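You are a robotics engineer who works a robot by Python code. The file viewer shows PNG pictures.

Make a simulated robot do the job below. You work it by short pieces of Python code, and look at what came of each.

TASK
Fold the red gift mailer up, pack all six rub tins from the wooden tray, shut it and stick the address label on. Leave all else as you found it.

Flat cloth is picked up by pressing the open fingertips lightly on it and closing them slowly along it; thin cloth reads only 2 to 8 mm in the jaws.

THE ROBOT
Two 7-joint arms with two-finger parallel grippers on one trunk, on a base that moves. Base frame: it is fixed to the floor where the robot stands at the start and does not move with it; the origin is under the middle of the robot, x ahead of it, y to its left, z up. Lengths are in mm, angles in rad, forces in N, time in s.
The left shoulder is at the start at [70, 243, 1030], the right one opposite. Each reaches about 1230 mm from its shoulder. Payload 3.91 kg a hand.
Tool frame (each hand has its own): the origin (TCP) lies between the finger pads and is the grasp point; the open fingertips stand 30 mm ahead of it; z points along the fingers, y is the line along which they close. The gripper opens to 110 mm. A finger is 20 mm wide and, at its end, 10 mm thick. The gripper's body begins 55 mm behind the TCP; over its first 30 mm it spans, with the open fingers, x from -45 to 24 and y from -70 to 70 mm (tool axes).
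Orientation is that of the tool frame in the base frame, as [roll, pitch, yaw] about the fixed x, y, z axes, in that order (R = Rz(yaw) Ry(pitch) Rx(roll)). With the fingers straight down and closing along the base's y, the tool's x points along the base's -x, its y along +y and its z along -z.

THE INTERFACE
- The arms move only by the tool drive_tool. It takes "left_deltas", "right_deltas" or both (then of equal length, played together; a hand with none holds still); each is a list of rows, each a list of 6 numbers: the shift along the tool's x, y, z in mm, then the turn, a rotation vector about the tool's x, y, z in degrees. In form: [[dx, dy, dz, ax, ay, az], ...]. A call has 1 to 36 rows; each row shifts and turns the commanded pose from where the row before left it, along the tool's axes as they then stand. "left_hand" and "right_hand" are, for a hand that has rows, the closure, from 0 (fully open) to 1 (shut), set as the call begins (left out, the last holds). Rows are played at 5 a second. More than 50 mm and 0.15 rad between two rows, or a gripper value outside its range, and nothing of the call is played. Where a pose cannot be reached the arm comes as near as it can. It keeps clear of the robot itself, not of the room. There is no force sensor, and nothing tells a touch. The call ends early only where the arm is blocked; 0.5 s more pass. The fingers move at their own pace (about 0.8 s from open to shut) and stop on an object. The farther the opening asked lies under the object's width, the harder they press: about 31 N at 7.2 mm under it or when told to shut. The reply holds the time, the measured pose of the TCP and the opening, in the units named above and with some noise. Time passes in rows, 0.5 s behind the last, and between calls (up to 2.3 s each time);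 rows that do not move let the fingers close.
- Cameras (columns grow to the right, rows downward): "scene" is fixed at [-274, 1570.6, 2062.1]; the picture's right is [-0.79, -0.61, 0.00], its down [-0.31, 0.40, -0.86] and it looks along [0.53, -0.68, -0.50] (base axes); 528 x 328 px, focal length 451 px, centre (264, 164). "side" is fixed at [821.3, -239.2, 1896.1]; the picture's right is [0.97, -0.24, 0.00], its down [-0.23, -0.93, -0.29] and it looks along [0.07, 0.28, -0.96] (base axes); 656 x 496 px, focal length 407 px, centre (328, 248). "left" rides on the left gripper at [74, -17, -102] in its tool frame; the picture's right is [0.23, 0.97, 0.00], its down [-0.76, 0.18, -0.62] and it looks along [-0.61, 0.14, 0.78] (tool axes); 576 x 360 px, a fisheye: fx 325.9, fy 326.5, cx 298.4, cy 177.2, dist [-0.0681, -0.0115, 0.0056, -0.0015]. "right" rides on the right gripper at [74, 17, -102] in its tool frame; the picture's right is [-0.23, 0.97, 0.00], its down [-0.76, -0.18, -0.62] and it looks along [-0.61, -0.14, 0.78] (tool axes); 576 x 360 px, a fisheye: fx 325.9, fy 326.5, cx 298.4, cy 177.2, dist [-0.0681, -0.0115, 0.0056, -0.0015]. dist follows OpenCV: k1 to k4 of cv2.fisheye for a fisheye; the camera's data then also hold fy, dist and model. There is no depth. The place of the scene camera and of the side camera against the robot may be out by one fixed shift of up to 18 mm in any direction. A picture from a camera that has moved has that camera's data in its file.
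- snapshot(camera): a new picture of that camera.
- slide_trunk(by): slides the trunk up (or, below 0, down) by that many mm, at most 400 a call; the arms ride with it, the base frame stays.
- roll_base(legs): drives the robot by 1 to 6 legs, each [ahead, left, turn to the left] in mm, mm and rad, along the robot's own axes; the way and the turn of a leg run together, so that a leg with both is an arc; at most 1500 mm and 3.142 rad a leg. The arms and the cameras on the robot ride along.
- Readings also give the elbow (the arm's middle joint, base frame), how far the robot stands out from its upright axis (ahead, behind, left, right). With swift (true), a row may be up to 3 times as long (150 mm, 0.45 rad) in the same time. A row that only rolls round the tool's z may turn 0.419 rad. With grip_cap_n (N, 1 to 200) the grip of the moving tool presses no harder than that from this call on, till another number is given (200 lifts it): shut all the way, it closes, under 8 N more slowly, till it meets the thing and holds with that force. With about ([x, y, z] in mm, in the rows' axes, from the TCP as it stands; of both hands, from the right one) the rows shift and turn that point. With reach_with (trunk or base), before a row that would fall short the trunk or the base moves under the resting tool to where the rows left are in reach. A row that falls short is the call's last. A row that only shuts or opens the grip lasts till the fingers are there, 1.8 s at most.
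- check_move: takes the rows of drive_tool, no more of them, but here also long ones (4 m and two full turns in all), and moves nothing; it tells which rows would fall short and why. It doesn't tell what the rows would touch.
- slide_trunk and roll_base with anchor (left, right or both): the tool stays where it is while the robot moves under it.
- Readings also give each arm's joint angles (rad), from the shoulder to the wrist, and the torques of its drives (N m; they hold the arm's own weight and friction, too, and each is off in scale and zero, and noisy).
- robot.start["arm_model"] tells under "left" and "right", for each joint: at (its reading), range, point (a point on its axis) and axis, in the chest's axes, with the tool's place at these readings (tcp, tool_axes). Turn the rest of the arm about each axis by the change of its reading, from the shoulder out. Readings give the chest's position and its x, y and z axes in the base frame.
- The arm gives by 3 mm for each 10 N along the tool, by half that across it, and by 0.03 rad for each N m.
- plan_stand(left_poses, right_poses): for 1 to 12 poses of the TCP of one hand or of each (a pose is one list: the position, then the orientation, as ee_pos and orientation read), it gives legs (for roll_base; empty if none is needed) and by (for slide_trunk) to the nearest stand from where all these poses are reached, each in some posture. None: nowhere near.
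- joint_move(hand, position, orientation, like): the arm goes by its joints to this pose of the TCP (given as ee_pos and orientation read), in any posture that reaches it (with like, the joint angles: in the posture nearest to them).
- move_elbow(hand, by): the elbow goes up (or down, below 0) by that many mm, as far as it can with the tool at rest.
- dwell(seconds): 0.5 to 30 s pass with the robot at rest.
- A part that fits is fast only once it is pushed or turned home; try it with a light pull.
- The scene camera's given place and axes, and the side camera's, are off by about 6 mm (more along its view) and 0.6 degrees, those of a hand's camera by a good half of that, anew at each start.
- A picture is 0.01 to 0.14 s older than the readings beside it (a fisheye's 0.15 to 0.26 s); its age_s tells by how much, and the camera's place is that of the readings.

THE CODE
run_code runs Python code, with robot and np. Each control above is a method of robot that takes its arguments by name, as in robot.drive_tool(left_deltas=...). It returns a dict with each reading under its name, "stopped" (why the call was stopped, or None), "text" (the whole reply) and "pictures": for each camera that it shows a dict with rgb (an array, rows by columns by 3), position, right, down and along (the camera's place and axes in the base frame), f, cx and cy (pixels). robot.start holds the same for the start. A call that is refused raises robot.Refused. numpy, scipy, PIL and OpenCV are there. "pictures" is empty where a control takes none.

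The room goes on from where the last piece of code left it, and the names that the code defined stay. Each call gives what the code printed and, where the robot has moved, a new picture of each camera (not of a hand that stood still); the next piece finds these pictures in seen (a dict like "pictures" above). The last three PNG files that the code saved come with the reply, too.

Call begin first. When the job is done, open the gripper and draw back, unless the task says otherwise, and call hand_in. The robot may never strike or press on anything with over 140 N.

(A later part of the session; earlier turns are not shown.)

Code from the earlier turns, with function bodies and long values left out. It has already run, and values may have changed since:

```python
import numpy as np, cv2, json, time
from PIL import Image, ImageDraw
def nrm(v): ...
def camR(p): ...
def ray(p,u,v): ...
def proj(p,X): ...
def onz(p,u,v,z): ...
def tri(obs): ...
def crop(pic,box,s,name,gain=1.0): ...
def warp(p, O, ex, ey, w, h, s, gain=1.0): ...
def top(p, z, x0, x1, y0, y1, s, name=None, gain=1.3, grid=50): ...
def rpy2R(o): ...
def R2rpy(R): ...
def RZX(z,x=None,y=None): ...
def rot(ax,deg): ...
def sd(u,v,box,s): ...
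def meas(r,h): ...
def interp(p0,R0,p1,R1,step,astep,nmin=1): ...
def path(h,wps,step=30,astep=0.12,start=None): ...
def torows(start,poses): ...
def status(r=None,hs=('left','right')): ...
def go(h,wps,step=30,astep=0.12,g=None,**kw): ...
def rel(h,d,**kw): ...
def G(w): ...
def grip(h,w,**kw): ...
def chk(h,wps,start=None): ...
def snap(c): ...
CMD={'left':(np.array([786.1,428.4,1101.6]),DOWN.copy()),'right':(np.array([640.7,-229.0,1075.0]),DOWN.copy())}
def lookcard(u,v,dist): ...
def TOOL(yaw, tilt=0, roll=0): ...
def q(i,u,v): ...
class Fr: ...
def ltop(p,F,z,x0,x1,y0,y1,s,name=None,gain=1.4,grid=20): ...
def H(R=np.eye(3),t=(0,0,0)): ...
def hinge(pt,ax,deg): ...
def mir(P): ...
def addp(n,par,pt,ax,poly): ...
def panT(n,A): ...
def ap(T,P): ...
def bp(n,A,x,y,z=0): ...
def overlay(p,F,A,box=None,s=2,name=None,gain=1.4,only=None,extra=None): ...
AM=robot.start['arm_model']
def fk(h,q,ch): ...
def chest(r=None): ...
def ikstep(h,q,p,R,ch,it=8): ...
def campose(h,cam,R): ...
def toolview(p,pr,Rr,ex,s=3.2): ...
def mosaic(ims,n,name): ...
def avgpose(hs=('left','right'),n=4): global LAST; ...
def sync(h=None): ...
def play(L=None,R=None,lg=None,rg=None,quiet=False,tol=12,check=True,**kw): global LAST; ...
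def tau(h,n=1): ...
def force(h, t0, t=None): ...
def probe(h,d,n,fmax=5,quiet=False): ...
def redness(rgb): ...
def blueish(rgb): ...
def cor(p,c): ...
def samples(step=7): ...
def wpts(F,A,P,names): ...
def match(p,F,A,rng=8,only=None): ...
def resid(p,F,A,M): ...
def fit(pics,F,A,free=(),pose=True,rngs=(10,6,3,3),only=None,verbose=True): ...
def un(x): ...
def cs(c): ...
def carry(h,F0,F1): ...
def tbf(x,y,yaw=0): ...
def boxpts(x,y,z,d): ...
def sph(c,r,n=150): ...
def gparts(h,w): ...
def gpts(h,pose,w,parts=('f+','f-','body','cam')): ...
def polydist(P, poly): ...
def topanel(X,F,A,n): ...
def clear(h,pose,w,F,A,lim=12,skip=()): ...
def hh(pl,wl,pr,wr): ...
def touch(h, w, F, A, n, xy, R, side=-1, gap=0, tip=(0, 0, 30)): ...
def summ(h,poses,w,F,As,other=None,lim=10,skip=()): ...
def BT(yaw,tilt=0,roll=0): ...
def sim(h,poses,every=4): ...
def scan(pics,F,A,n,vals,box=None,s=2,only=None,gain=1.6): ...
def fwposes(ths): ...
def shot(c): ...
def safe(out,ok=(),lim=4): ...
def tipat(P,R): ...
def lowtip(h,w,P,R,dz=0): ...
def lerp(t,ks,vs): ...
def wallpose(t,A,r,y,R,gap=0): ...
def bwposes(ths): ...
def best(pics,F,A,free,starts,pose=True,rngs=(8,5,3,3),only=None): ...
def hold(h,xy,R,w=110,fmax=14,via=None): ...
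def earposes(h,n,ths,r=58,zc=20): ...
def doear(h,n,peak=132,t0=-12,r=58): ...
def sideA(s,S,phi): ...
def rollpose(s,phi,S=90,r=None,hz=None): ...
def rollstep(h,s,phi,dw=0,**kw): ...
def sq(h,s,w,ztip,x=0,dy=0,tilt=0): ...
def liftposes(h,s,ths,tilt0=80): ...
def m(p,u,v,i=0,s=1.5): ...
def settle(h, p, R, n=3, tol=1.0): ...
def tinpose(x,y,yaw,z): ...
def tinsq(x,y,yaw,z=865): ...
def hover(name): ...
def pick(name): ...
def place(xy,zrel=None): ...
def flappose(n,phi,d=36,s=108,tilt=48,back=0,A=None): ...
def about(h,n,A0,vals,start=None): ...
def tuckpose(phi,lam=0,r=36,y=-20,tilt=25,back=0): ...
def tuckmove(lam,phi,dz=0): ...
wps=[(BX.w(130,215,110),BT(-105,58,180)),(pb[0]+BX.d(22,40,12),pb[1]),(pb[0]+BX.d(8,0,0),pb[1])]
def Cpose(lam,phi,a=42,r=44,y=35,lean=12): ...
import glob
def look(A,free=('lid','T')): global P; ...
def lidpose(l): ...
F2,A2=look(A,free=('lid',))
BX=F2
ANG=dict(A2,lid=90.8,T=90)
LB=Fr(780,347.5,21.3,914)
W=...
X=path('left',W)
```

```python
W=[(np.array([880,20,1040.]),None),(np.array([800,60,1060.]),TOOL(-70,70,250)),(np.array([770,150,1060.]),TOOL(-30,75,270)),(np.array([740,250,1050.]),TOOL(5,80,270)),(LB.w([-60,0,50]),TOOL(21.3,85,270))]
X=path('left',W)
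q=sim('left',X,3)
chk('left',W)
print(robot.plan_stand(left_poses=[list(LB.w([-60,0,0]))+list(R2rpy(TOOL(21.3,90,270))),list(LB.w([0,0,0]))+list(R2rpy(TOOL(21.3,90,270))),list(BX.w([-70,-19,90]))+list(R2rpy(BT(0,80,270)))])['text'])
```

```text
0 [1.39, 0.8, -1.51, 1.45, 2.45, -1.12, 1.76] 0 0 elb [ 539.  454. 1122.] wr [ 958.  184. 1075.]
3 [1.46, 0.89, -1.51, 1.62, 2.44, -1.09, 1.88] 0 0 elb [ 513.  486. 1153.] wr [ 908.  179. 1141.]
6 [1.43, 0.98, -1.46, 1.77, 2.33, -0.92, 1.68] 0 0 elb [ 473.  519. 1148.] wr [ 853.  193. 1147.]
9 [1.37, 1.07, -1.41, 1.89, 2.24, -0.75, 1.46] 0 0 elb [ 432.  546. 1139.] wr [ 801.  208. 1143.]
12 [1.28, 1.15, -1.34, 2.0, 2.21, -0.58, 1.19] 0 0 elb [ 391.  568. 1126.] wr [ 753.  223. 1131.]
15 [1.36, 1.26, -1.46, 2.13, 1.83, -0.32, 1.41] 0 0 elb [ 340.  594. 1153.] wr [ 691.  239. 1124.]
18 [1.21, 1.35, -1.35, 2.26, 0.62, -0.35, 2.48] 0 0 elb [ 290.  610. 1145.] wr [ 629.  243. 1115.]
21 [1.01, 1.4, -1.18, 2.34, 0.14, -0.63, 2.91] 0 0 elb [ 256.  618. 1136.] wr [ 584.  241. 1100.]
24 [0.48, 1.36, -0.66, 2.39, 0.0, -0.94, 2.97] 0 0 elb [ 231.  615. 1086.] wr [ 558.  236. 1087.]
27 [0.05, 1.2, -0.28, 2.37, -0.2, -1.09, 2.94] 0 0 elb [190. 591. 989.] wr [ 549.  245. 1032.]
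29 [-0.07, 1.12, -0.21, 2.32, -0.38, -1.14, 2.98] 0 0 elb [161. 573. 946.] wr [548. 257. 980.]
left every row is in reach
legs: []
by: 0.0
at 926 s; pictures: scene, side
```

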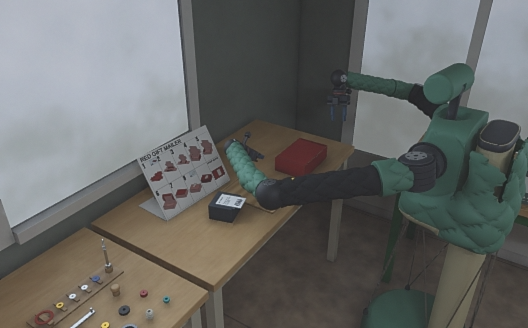

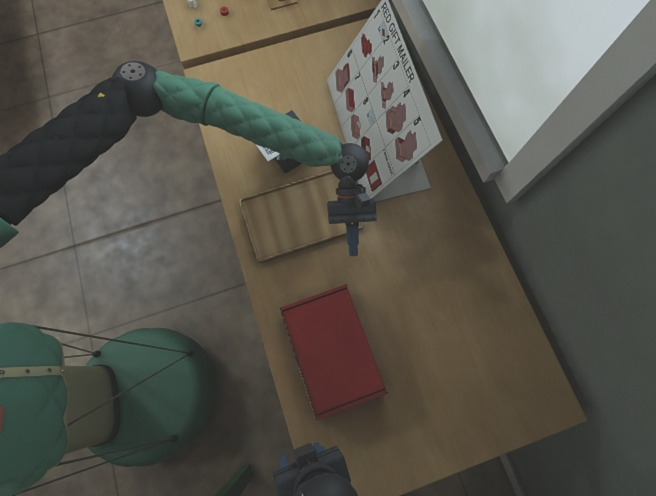

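```python
W=[(np.array([880,20,1040.]),None),(np.array([810,60,1070.]),TOOL(-70,70,270)),(np.array([790,150,1080.]),TOOL(-30,70,350)),(np.array([770,250,1060.]),TOOL(5,70,400)),(LB.w([-40,0,70]),TOOL(21.3,70,450))]
X=path('left',W)
q=sim('left',X,3)
c=chk('left',W)
```

```text
0 [1.39, 0.8, -1.51, 1.45, 2.45, -1.12, 1.76] 0 0 elb [ 539.  454. 1122.] wr [ 958.  184. 1075.]
3 [1.46, 0.89, -1.51, 1.62, 2.44, -1.09, 1.88] 0 0 elb [ 513.  486. 1153.] wr [ 908.  179. 1141.]
6 [1.44, 0.96, -1.46, 1.74, 2.32, -0.96, 1.65] 0 0 elb [ 482.  512. 1149.] wr [ 864.  189. 1152.]
9 [1.39, 1.03, -1.41, 1.85, 2.22, -0.82, 1.41] 0 0 elb [ 450.  535. 1142.] wr [ 821.  200. 1154.]
12 [1.32, 1.1, -1.34, 1.94, 2.17, -0.69, 1.12] 0 0 elb [ 416.  555. 1130.] wr [ 782.  214. 1148.]
15 [1.21, 1.15, -1.24, 2.01, 2.18, -0.56, 0.76] 0 0 elb [ 384.  570. 1113.] wr [ 749.  228. 1135.]
18 [1.3, 1.21, -1.32, 2.08, 1.84, -0.51, 0.8] 0 0 elb [ 362.  584. 1139.] wr [ 718.  233. 1154.]
21 [1.34, 1.26, -1.37, 2.15, 1.43, -0.49, 0.89] 0 0 elb [ 338.  595. 1154.] wr [ 686.  235. 1161.]
24 [1.32, 1.31, -1.37, 2.22, 0.98, -0.49, 0.99] 0 0 elb [ 314.  604. 1155.] wr [ 654.  237. 1155.]
27 [1.28, 1.35, -1.35, 2.27, 0.63, -0.58, 1.01] 0 0 elb [ 292.  610. 1155.] wr [ 629.  240. 1147.]
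30 [1.29, 1.38, -1.37, 2.31, 0.49, -0.79, 0.89] 0 0 elb [ 280.  614. 1160.] wr [ 610.  238. 1146.]
33 [1.29, 1.39, -1.4, 2.33, 0.31, -0.98, 0.78] 0 0 elb [ 272.  616. 1160.] wr [ 596.  235. 1132.]
36 [1.28, 1.41, -1.46, 2.34, 0.22, -1.09, 0.54] 0 0 elb [ 260.  619. 1161.] wr [ 588.  244. 1108.]
39 [1.26, 1.44, -1.52, 2.33, 0.14, -1.16, 0.26] 0 0 elb [ 247.  621. 1160.] wr [ 581.  258. 1075.]
41 [1.24, 1.45, -1.56, 2.31, 0.06, -1.21, 0.09] 0 0 elb [ 241.  623. 1159.] wr [ 576.  268. 1049.]
left every row is in reach
at 926 s; pictures: scene, side
```

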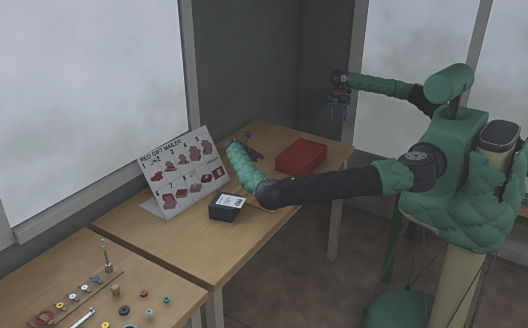

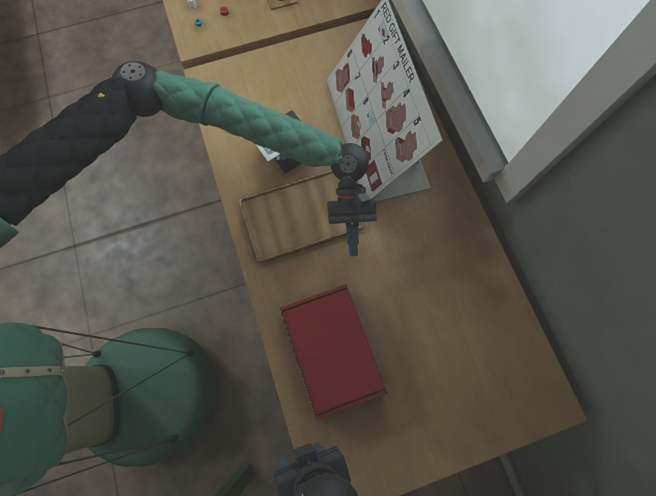

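```python
for w_ in W: go('left',[w_],g=G(40))
L1=shot('left'); S1=shot('side')
crop(L1,(0,0,576,360),2,'l.png',1.3)
crop(S1,(240,90,340,190),8,'s.png',1.3)
```

```text
left p [ 879.1   21.4 1041.3] err [-0.9  1.4  1.3] aerr [-0.3  0.  -0.4] w 39.9 z [-0.15, -0.84, -0.53] q [1.47, 0.9, -1.5, 1.65, 2.44, -1.08, 1.88] elb [502.0, 494.0, 1157.0]
left p [ 808.8   60.4 1068.2] err [-1.2  0.4 -1.8] aerr [-0.4 -0.   0.1] w 39.9 z [0.32, -0.88, -0.34] q [1.2, 1.16, -1.23, 2.02, 2.18, -0.55, 0.78] elb [377.0, 574.0, 1110.0]
left p [ 788.6  151.8 1079.1] err [-1.4  1.8 -0.9] aerr [-0.4 -0.2 -0.1] w 39.9 z [0.81, -0.47, -0.34] q [1.29, 1.35, -1.34, 2.27, 0.69, -0.51, 1.05] elb [289.0, 611.0, 1147.0]
left p [ 768.3  251.2 1056.7] err [-1.7  1.2 -3.3] aerr [-0.6 -0.2  0. ] w 39.9 z [0.94, 0.08, -0.34] q [1.27, 1.4, -1.38, 2.36, 0.26, -1.05, 0.73] elb [261.0, 616.0, 1150.0]
left p [743.3 333.8 978.3] err [ 0.6  0.8 -5.7] aerr [-0.1 -0.2 -0.2] w 39.9 z [0.88, 0.34, -0.34] q [1.26, 1.46, -1.56, 2.33, 0.07, -1.22, 0.08] elb [232.0, 624.0, 1152.0]
at 939 s; pictures: scene, left, side, l.png, s.png
```

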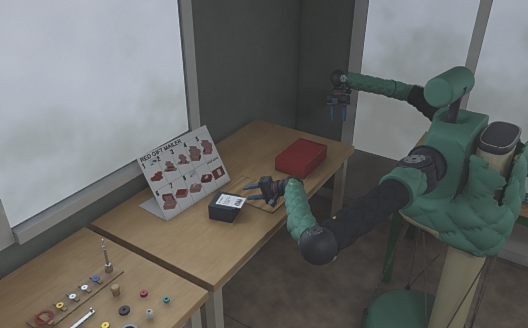

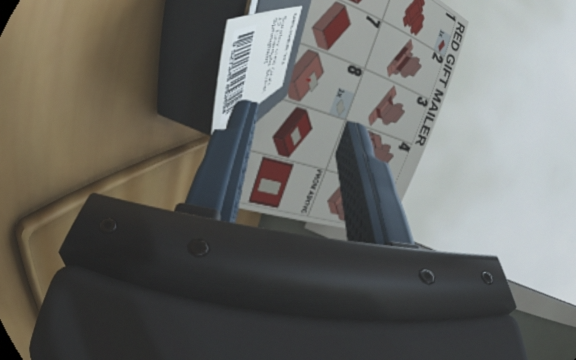

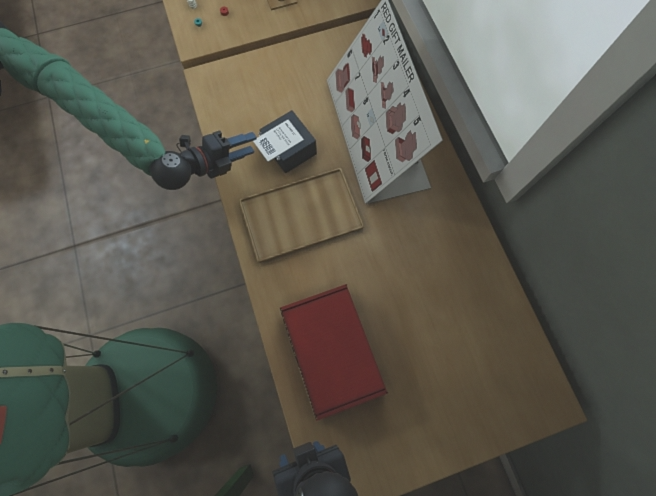

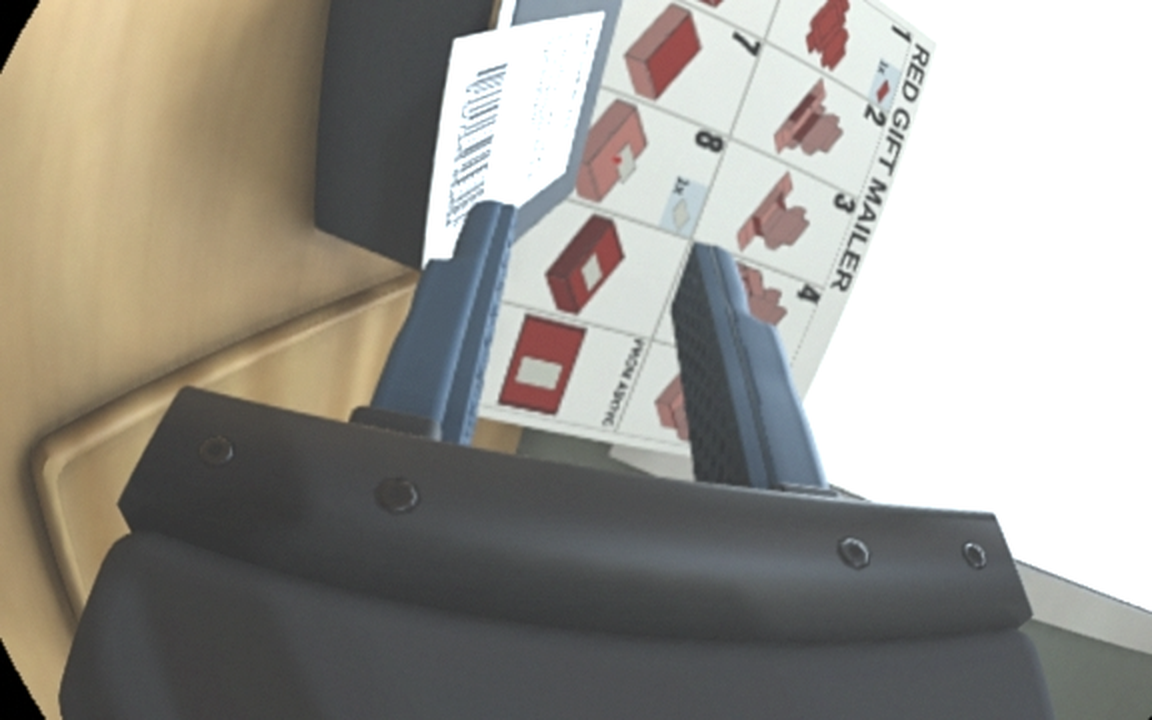

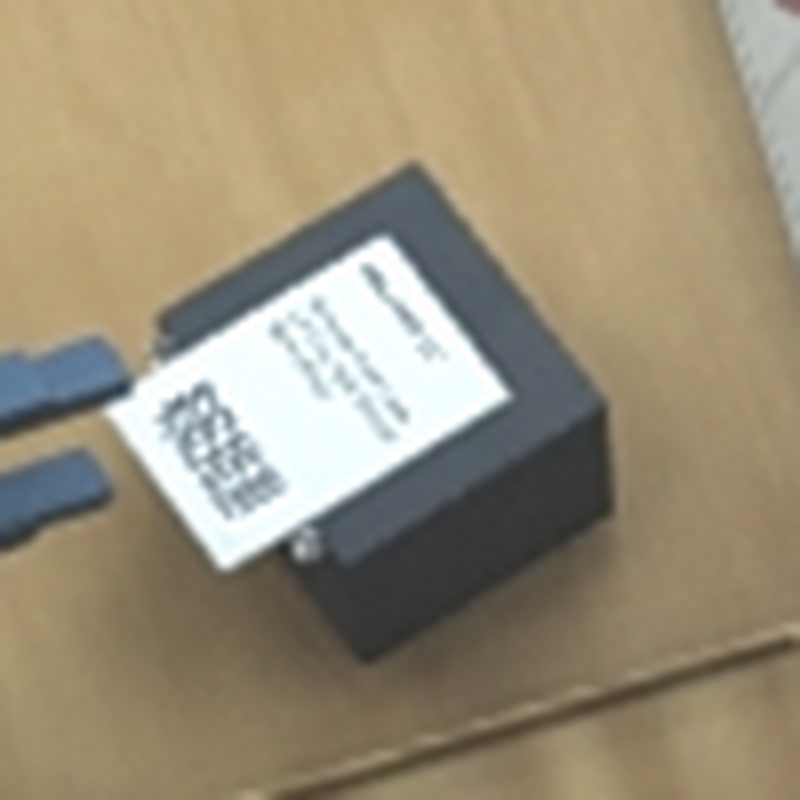

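```python
sync('left')
V=[]
for d,t in [([-50,-45,90],55),([-75,-45,40],85),([-75,-45,8],90)]:
    go('left',[(LB.w(d),TOOL(21.3,t,90))],g=G(40),step=20); robot.dwell(seconds=0.5); V.append(shot('left'))
ims=[np.array(Image.fromarray(v['rgb']).crop((120,0,440,200)).resize((1280,800),Image.LANCZOS)) for v in V]
for i,im in enumerate(ims): Image.fromarray(im).save(f'v{i}.png')
```

```text
left p [ 749.9  289.4 1005. ] err [0.1 2.  1. ] aerr [-0.  -0.2  0. ] w 39.9 z [0.77, 0.3, -0.57] q [1.34, 1.38, -1.48, 2.33, 0.47, -1.32, -0.08] elb [276.0, 615.0, 1158.0]
left p [725.5 277.  956.1] err [-1.  -1.3  2.1] aerr [ 0.1 -0.1  0.1] w 39.9 z [0.93, 0.36, -0.09] q [1.11, 1.35, -1.6, 2.36, -0.38, -1.42, 0.25] elb [280.0, 613.0, 1118.0]
left p [726.7 277.4 924. ] err [ 0.2 -0.9  2. ] aerr [-0.1  0.2 -0. ] w 39.9 z [0.93, 0.36, -0.0] q [1.11, 1.32, -1.69, 2.31, -0.52, -1.46, 0.33] elb [292.0, 604.0, 1102.0]
at 948 s; pictures: scene, left, side, v0.png, v1.png, v2.png
```

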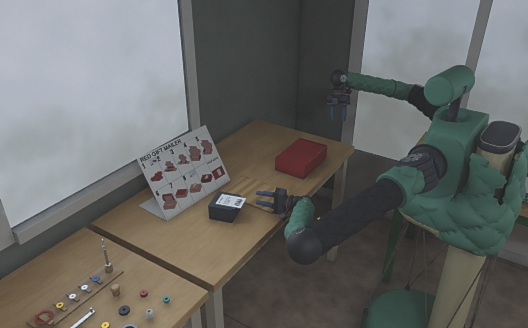

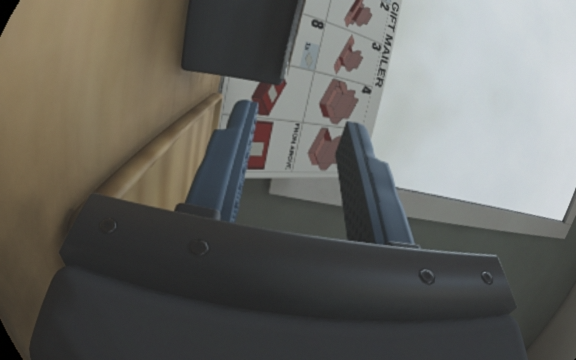

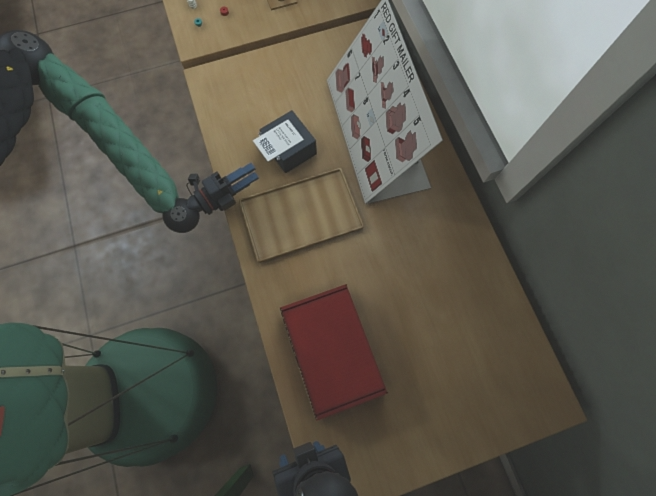

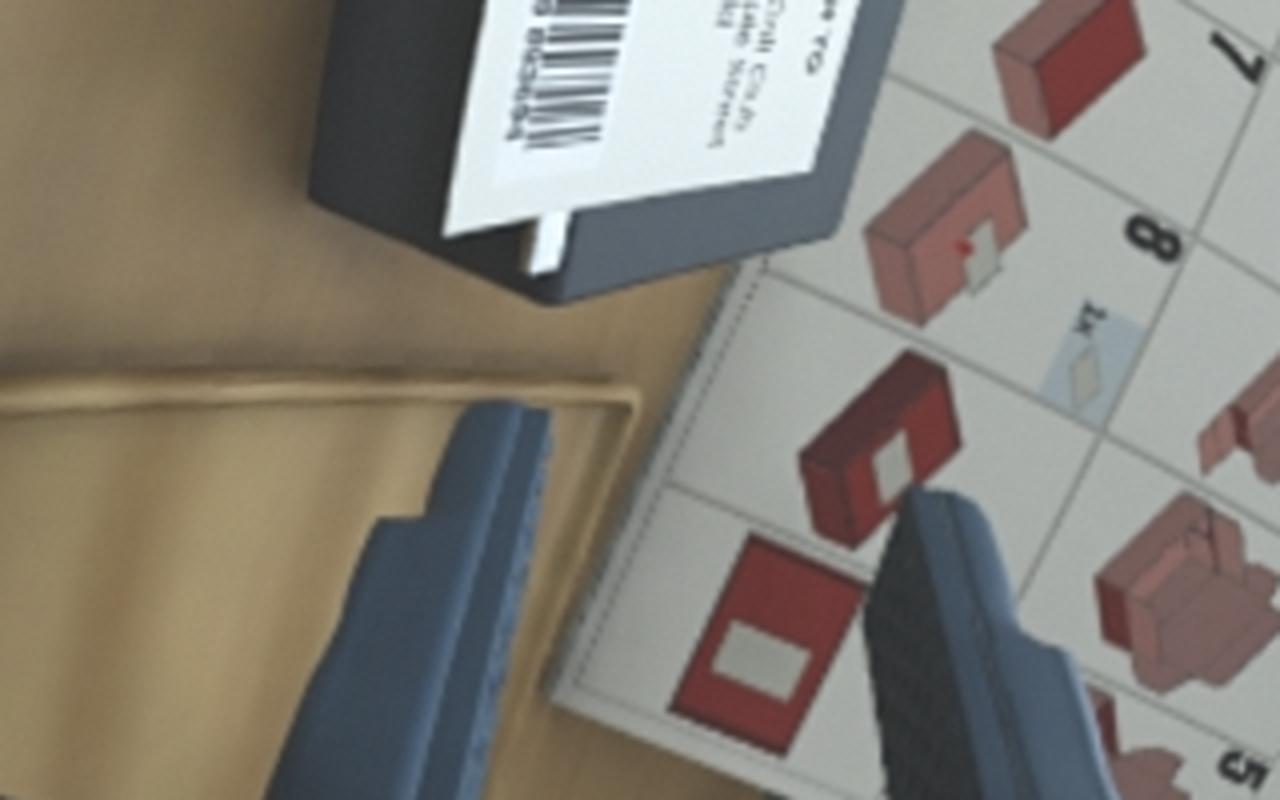

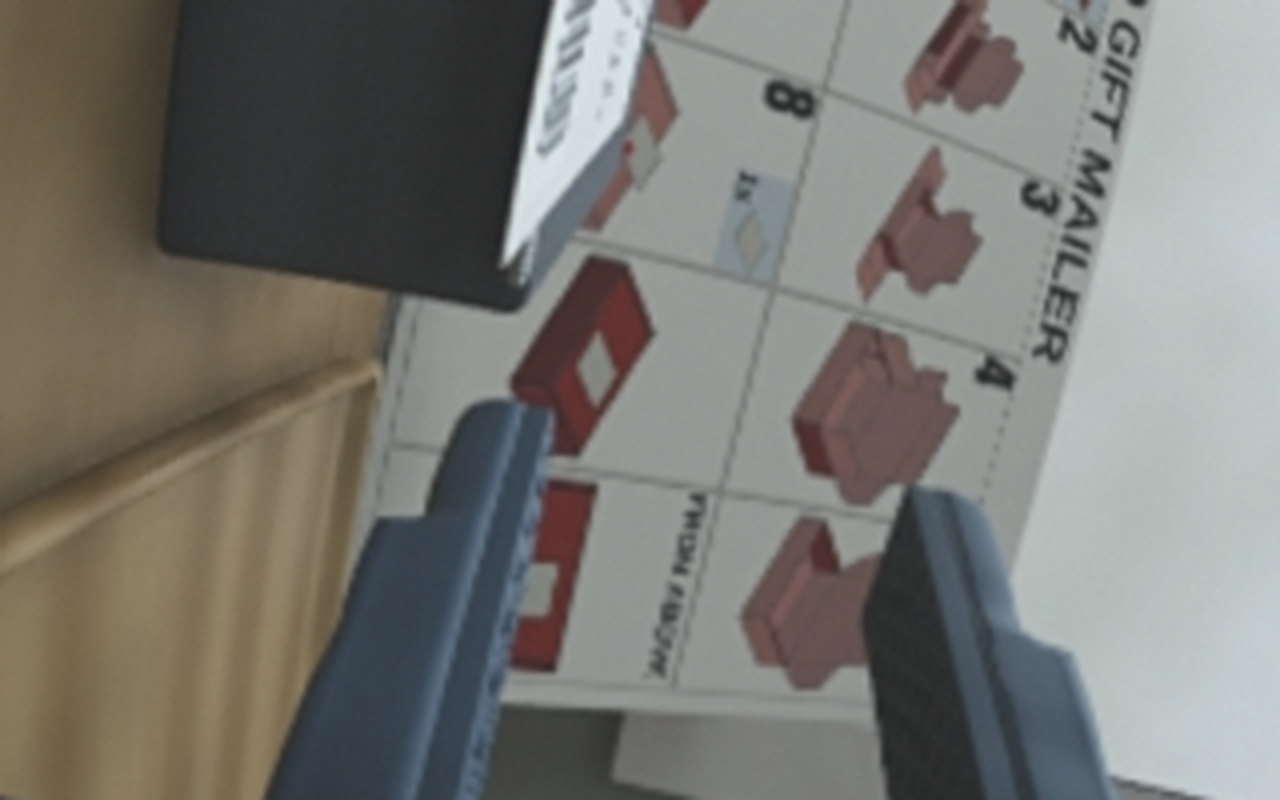

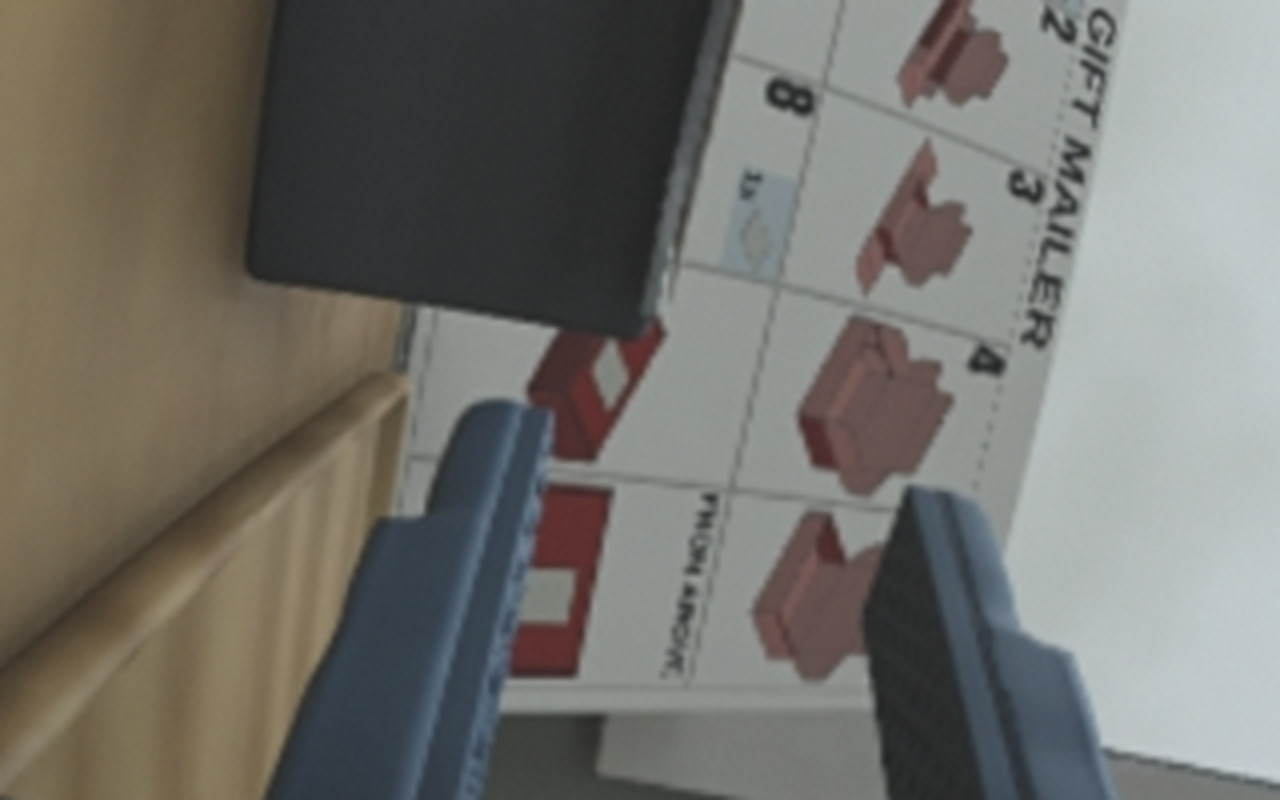

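```python
def vv(i,x,y): return (V[i],120+(x+.5)/4-.5,(y+.5)/4-.5)
def ss(x,y): return (S1,240+(x+.5)/8-.5,90+(y+.5)/8-.5)
def ll(x,y): return (L1,(x+.5)/2-.5,(y+.5)/2-.5)
C={}
for n,o in dict(FR=[vv(0,443,237),vv(1,502,267),ss(222,573)],BR=[vv(0,812,170),vv(1,628,125),ss(515,397)],FL=[ll(455,38),ss(105,407)],BL=[ll(604,12),ss(387,235)],bar=[vv(0,530,273),ss(300,556)],dispFRb=[vv(0,310,195),vv(1,160,250),vv(2,247,272),ss(368,662)],dispFRt=[vv(0,560,300),vv(1,522,305),vv(2,645,335),ss(345,562)]).items():
    r=tri(o); r=r[0] if isinstance(r,tuple) else r; C[n]=r; print(n,r,LB.l(r))
a=ltop(V[0],LB,913.5,-20,140,-70,70,5); b=ltop(L1,LB,913.5,-20,140,-70,70,5); c=ltop(S1,LB,913.5,-20,140,-70,70,5)
mosaic([np.array(a),np.array(c)],2,'m.png')
```

```text
FR [792.2 311.5 915.7] [ -1.7 -38.    1.7]
BR [900.2 352.2 916.5] [113.7 -39.3   2.5]
FL [765.9 382.2 915. ] [-0.5 37.4  1. ]
BL [871.9 423.  915.9] [113.   37.    1.9]
bar [818.2 309.7 916.2] [ 21.8 -49.1   2.2]
dispFRb [832.9 305.7 842. ] [ 34.1 -58.1 -72. ]
dispFRt [832.3 306.3 914.3] [ 33.8 -57.4   0.3]
at 948 s; pictures: m.png
```

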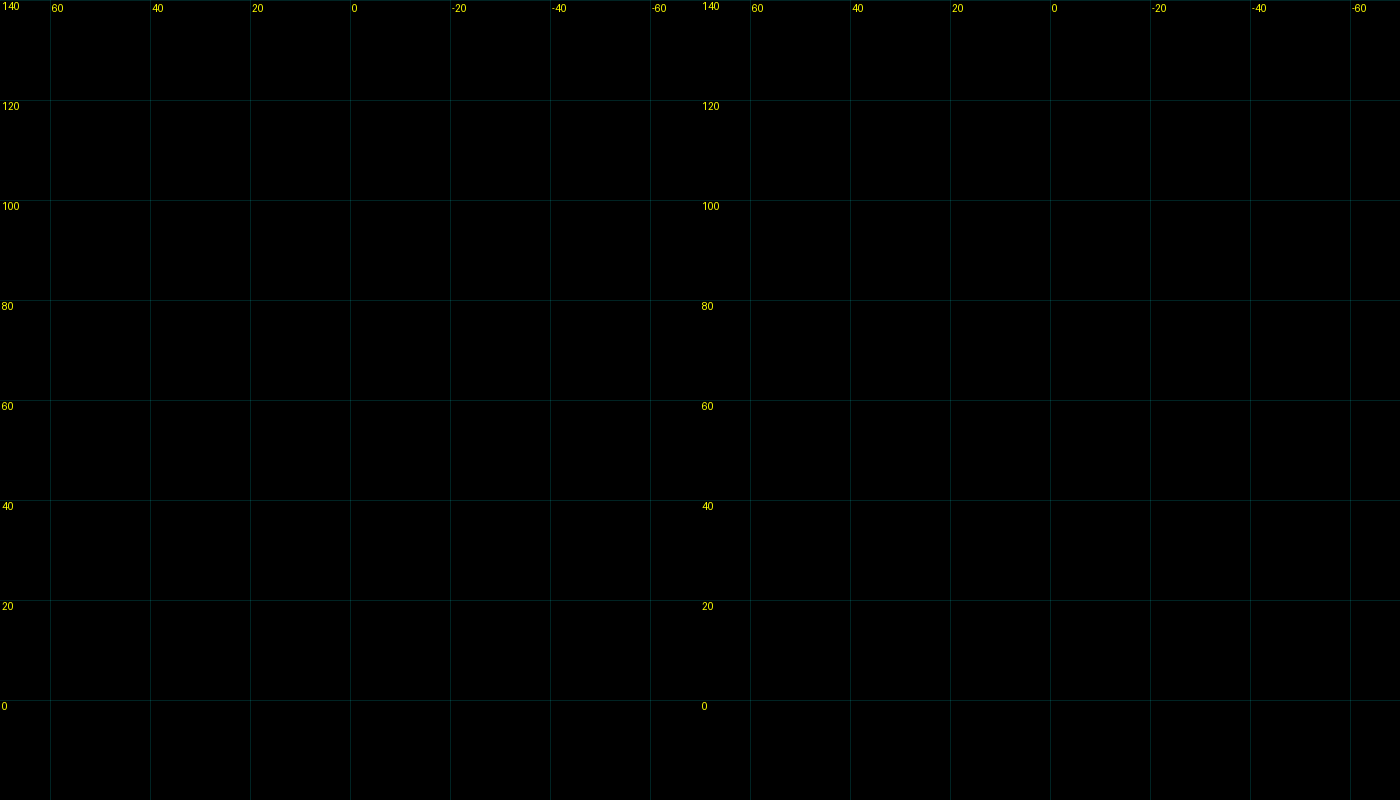

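```python
a=ltop(V[0],LB,1.7,-20,140,-70,70,5,gain=1); c=ltop(S1,LB,1.7,-20,140,-70,70,5,gain=1)
mosaic([np.array(a),np.array(c)],2,'m.png')
# card panel
def ray(p,u,v):
    q=onz(p,u,v,0)-p['position']; q=q/np.linalg.norm(q); 
    return q if q@p['along']>0 else -q
def rect(p,cs,W=700,Hh=480,m=120):
    Rm=np.stack([p['right'],p['down'],p['along']],1)
    n=np.array([(lambda d:d[:2]/d[2])(Rm.T@ray(p,*c)) for c in cs])
    Hm=cv2.getPerspectiveTransform(np.float32([[m,m],[m+W,m],[m+W,m+Hh],[m,m+Hh]]),np.float32(n))
    i,j=np.meshgrid(np.arange(W+2*m),np.arange(Hh+2*m)); q=np.stack([i,j,np.ones_like(i)],-1)@Hm.T; q=q/q[...,2:]
    uv=proj(p,p['position']+q@Rm.T*300).astype(np.float32)
    return cv2.remap(p['rgb'],uv[...,0],uv[...,1],cv2.INTER_CUBIC)
im=rect(V[0],[vv(0,*c)[1:] for c in [(868,586),(783,757),(667,710),(750,531)]],780,510)
Image.fromarray(np.clip(im*1.5,0,255).astype(np.uint8)).save('c.png')
```

```text
Traceback (most recent call last):
  File "code113", line 6, in ray
    q=onz(p,u,v,0)-p['position']; q=q/np.linalg.norm(q);
      ~~~^^^^^^^^^
  File "code113", line 6, in ray
    q=onz(p,u,v,0)-p['position']; q=q/np.linalg.norm(q);
      ~~~^^^^^^^^^
  File "code113", line 6, in ray
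    q=onz(p,u,v,0)-p['position']; q=q/np.linalg.norm(q);
      ~~~^^^^^^^^^
RecursionError: maximum recursion depth exceeded
at 948 s; pictures: m.png
```

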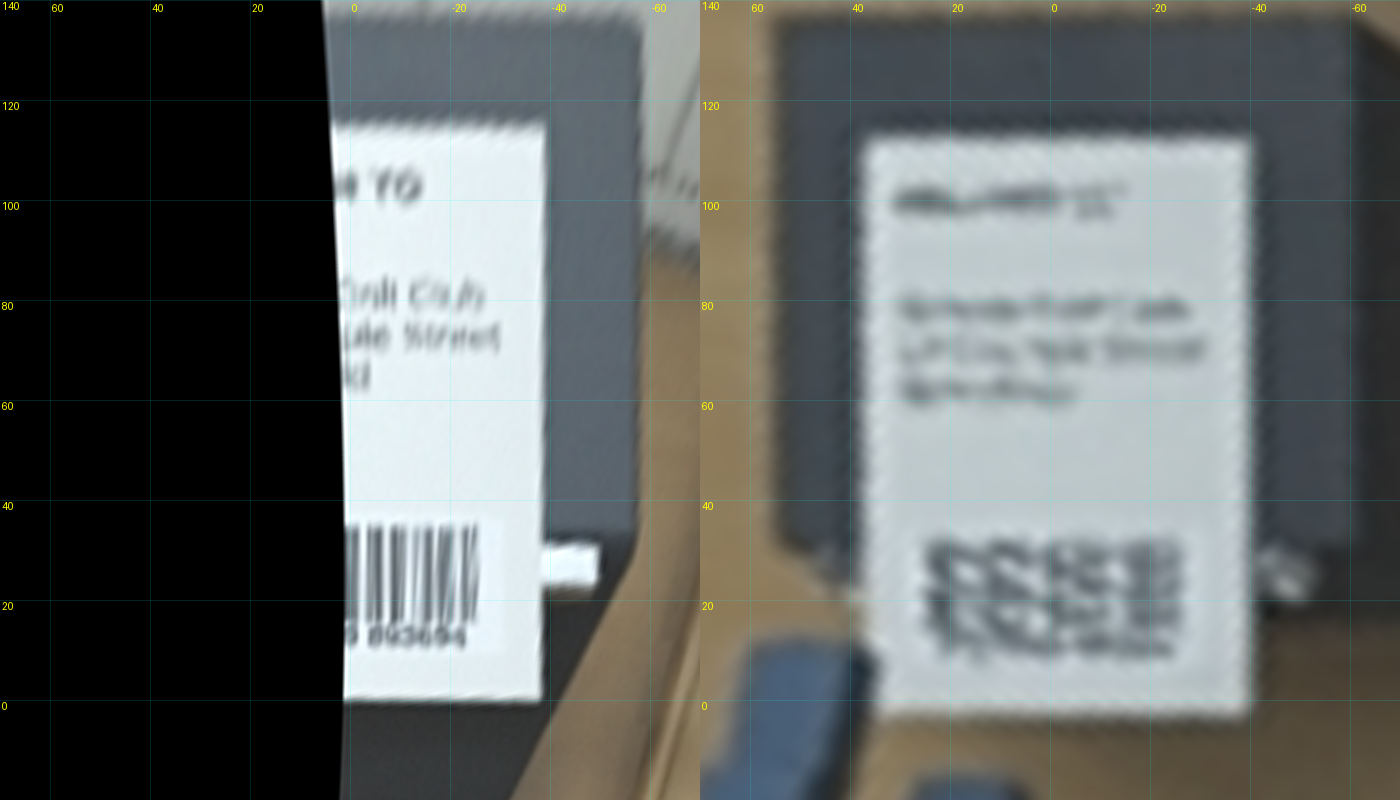

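```python
import ast
for f in sorted(glob.glob('lib*.py')):
    src=open(f).read()
    for nd in ast.parse(src).body:
        if isinstance(nd,ast.FunctionDef) and nd.name in ('ray',):
            s=ast.get_source_segment(src,nd); print(f); print(s); exec(s,globals())
print(onz(S1,280,140,915))
def rectq(p,cs,W=700,Hh=480,m=120):
    Rm=np.stack([p['right'],p['down'],p['along']],1)
    n=np.array([(lambda d:d[:2]/d[2])(Rm.T@(onz(p,c[0],c[1],0)-p['position'])) for c in cs])
    Hm=cv2.getPerspectiveTransform(np.float32([[m,m],[m+W,m],[m+W,m+Hh],[m,m+Hh]]),np.float32(n))
    i,j=np.meshgrid(np.arange(W+2*m),np.arange(Hh+2*m)); q=np.stack([i,j,np.ones_like(i)],-1)@Hm.T; q=q/q[...,2:]
    uv=proj(p,p['position']+q@Rm.T*300).astype(np.float32)
    return cv2.remap(p['rgb'],uv[...,0],uv[...,1],cv2.INTER_CUBIC)
im=rectq(V[0],[vv(0,*c)[1:] for c in [(868,586),(783,757),(667,710),(750,531)]][-1:]+[] if False else [vv(0,*c)[1:] for c in [(868,586),(783,757),(667,710),(750,531)]],780,510)
Image.fromarray(np.clip(im*1.5,0,255).astype(np.uint8)).save('c.png')
```

```text
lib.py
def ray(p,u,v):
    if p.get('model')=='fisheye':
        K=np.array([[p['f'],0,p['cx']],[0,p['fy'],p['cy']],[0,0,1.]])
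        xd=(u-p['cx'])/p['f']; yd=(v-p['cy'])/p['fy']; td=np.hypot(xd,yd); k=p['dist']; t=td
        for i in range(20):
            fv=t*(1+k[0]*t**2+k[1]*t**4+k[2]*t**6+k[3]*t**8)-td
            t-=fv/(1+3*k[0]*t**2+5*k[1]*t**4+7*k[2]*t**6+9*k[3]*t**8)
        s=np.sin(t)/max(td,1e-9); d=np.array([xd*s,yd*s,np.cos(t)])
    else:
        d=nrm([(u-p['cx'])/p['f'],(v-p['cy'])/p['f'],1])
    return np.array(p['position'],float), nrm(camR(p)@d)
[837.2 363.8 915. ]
at 948 s; pictures: c.png
```

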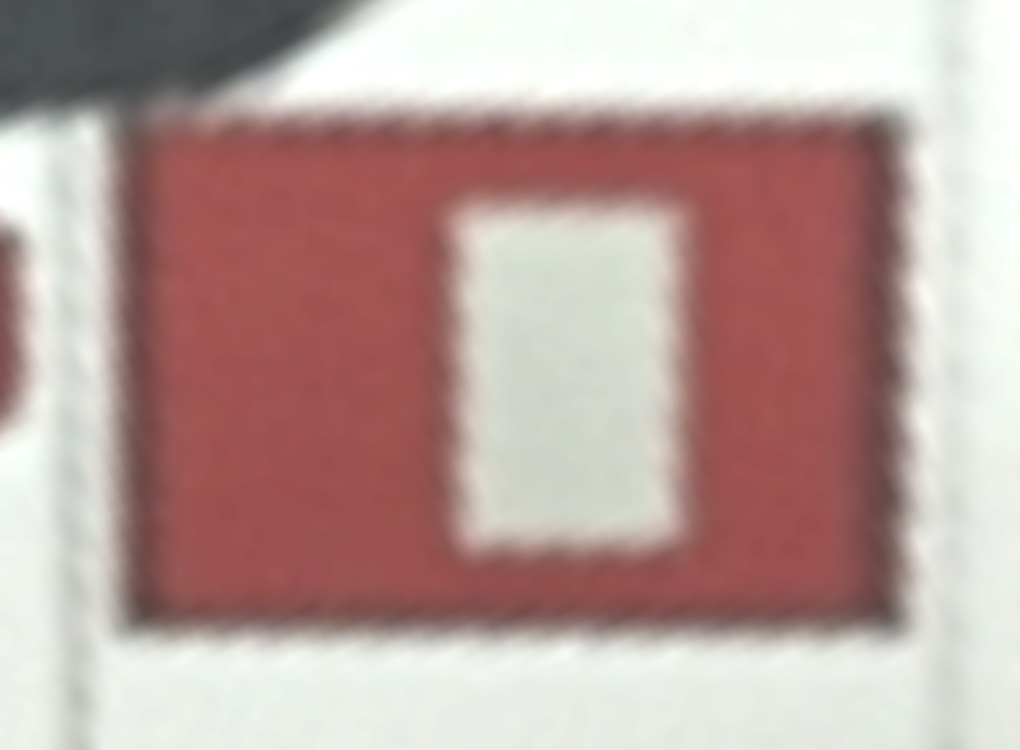

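```python
LB=Fr(*LB.w([-0.5,-0.5,0])[:2],21.0,915.5)
RG=TOOL(21.0,90,90)
go('left',[(LB.w([-60,0,0]),RG)],g=G(30),step=15)
settle('left',LB.w([-45,0,0]),RG)
print(LB.l(avgpose(['left'])['left'][0]))
L2=shot('left'); S2=shot('side')
lab=np.array([[0,-38,0],[0,38,0],[114,38,0],[114,-38,0],[0,-38,0]],float)
overlay(L2,BX,ANG,box=(150,0,450,200),s=4,only=[],extra=[LB.w(lab)],name='l.png',gain=1.2)
overlay(S2,BX,ANG,box=(200,90,340,200),s=7,only=[],extra=[LB.w(lab)],name='s.png',gain=1.2);
```

```text
left p [723.3 326.2 917.3] err [-0.4  0.8  1.8] aerr [ 0.2 -0.1  0.2] w 29.9 z [0.93, 0.36, 0.0] q [1.09, 1.4, -1.68, 2.28, -0.56, -1.36, 0.38] elb [255.0, 616.0, 1117.0]
[-60.3   0.7   1.9]
at 953 s; pictures: scene, left, side, l.png, s.png
```

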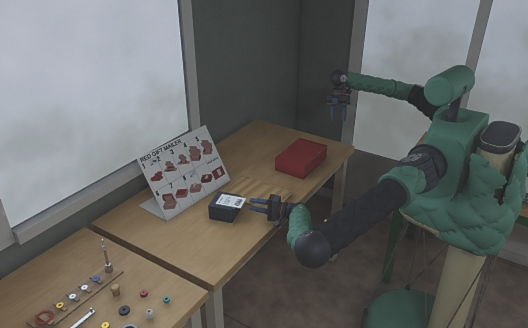

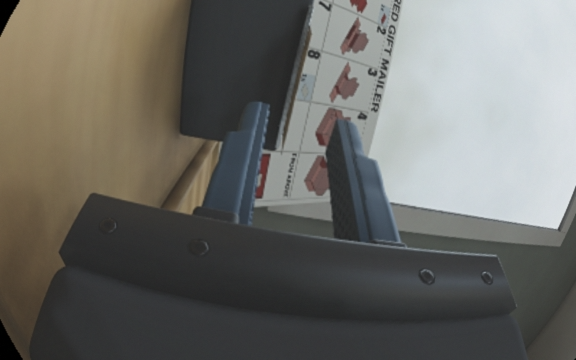

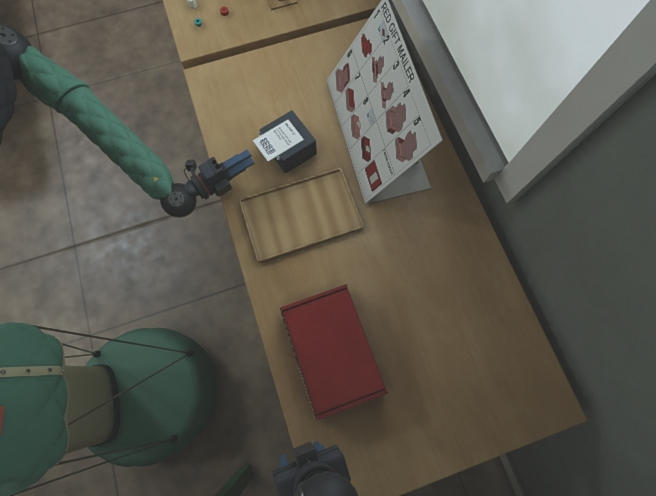

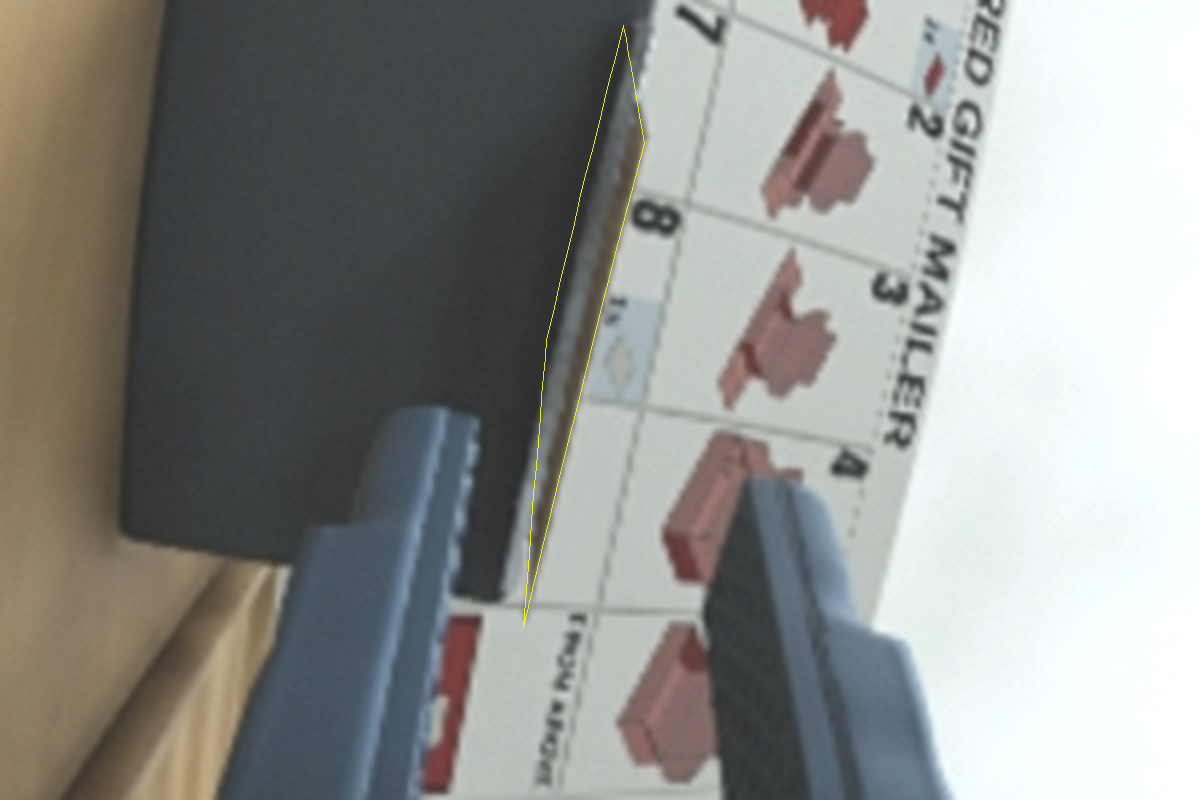

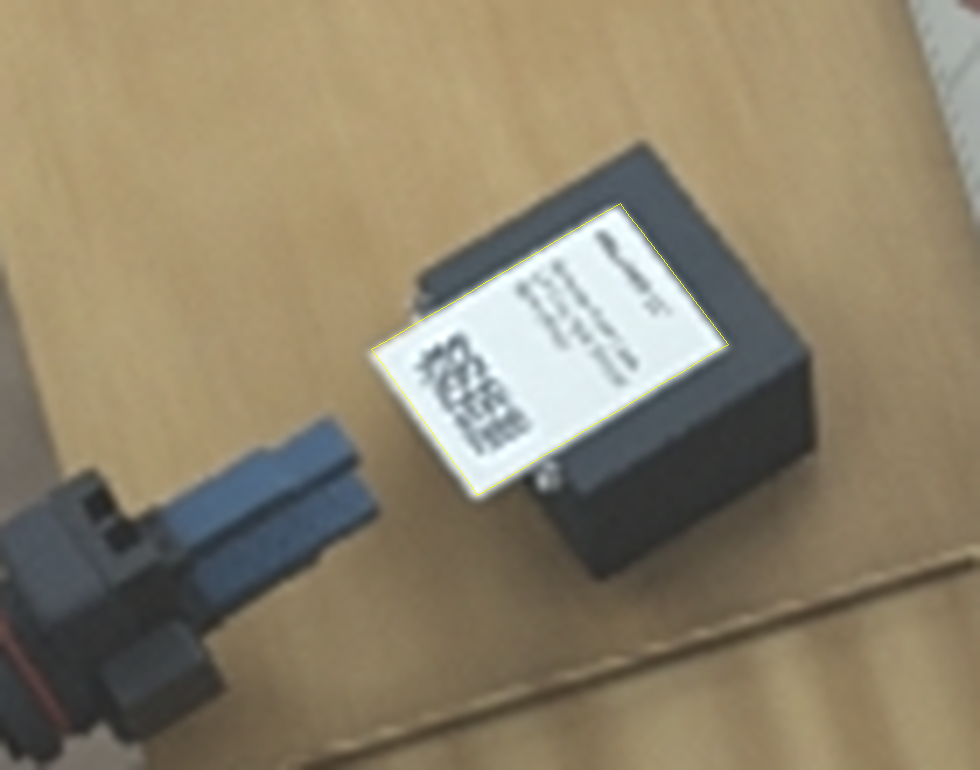

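```python
import dis
print(LB.l(CMD['left'][0])); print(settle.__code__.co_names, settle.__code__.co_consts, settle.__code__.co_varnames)
status()
dis.dis(settle)
```

```text
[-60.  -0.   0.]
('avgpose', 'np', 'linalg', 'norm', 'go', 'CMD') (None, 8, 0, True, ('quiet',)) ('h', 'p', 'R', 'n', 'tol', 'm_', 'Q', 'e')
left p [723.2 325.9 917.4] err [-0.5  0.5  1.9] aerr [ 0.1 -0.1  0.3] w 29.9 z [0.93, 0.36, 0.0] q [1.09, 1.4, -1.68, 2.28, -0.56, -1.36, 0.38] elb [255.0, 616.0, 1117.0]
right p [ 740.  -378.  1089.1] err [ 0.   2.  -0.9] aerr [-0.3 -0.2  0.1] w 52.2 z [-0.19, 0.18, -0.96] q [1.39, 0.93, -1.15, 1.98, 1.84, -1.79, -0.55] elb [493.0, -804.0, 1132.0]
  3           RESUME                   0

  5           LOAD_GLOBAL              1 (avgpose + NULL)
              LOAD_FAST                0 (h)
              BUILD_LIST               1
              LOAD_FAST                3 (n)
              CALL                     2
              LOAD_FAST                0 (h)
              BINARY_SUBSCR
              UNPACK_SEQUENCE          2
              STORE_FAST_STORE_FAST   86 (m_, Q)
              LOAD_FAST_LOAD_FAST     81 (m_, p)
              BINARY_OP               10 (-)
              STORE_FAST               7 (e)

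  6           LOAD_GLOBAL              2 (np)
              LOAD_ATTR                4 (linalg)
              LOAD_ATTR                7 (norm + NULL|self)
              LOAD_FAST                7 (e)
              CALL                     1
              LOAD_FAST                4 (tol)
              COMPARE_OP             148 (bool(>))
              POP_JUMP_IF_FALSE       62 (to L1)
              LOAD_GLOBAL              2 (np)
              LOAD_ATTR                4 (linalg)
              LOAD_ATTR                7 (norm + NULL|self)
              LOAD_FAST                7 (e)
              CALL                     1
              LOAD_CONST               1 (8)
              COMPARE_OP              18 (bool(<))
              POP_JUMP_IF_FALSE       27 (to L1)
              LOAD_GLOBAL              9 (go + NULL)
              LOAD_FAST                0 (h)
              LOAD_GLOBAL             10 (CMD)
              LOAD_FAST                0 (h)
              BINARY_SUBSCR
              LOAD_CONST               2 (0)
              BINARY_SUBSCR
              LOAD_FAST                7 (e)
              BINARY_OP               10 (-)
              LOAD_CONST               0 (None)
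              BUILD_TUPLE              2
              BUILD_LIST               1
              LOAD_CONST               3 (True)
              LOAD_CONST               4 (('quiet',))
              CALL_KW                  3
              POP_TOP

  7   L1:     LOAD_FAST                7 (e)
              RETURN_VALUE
at 953 s; pictures: none, as the robot has not moved
```

```python
go('left',[(LB.w([-15,-0.5,-1.5]),RG)],step=8)
print(settle('left',LB.w([-15,0,0]),RG))
print(LB.l(avgpose(['left'])['left'][0]))
L2=shot('left'); S2=shot('side')
overlay(L2,BX,ANG,box=(150,0,450,200),s=4,only=[],extra=[LB.w(lab)],name='l.png',gain=1.2)
overlay(S2,BX,ANG,box=(200,90,340,200),s=7,only=[],extra=[LB.w(lab)],name='s.png',gain=1.2);
```

```text
left p [766.8 341.9 917. ] err [0.9 0.9 3. ] aerr [ 0.1 -0.1  0.3] w 29.9 z [0.93, 0.36, 0.0] q [1.14, 1.36, -1.69, 2.19, -0.52, -1.3, 0.39] elb [271.0, 612.0, 1116.0]
[0.9 0.5 1.5]
[-14.9   0.2  -1. ]
at 959 s; pictures: scene, left, side, l.png, s.png
```

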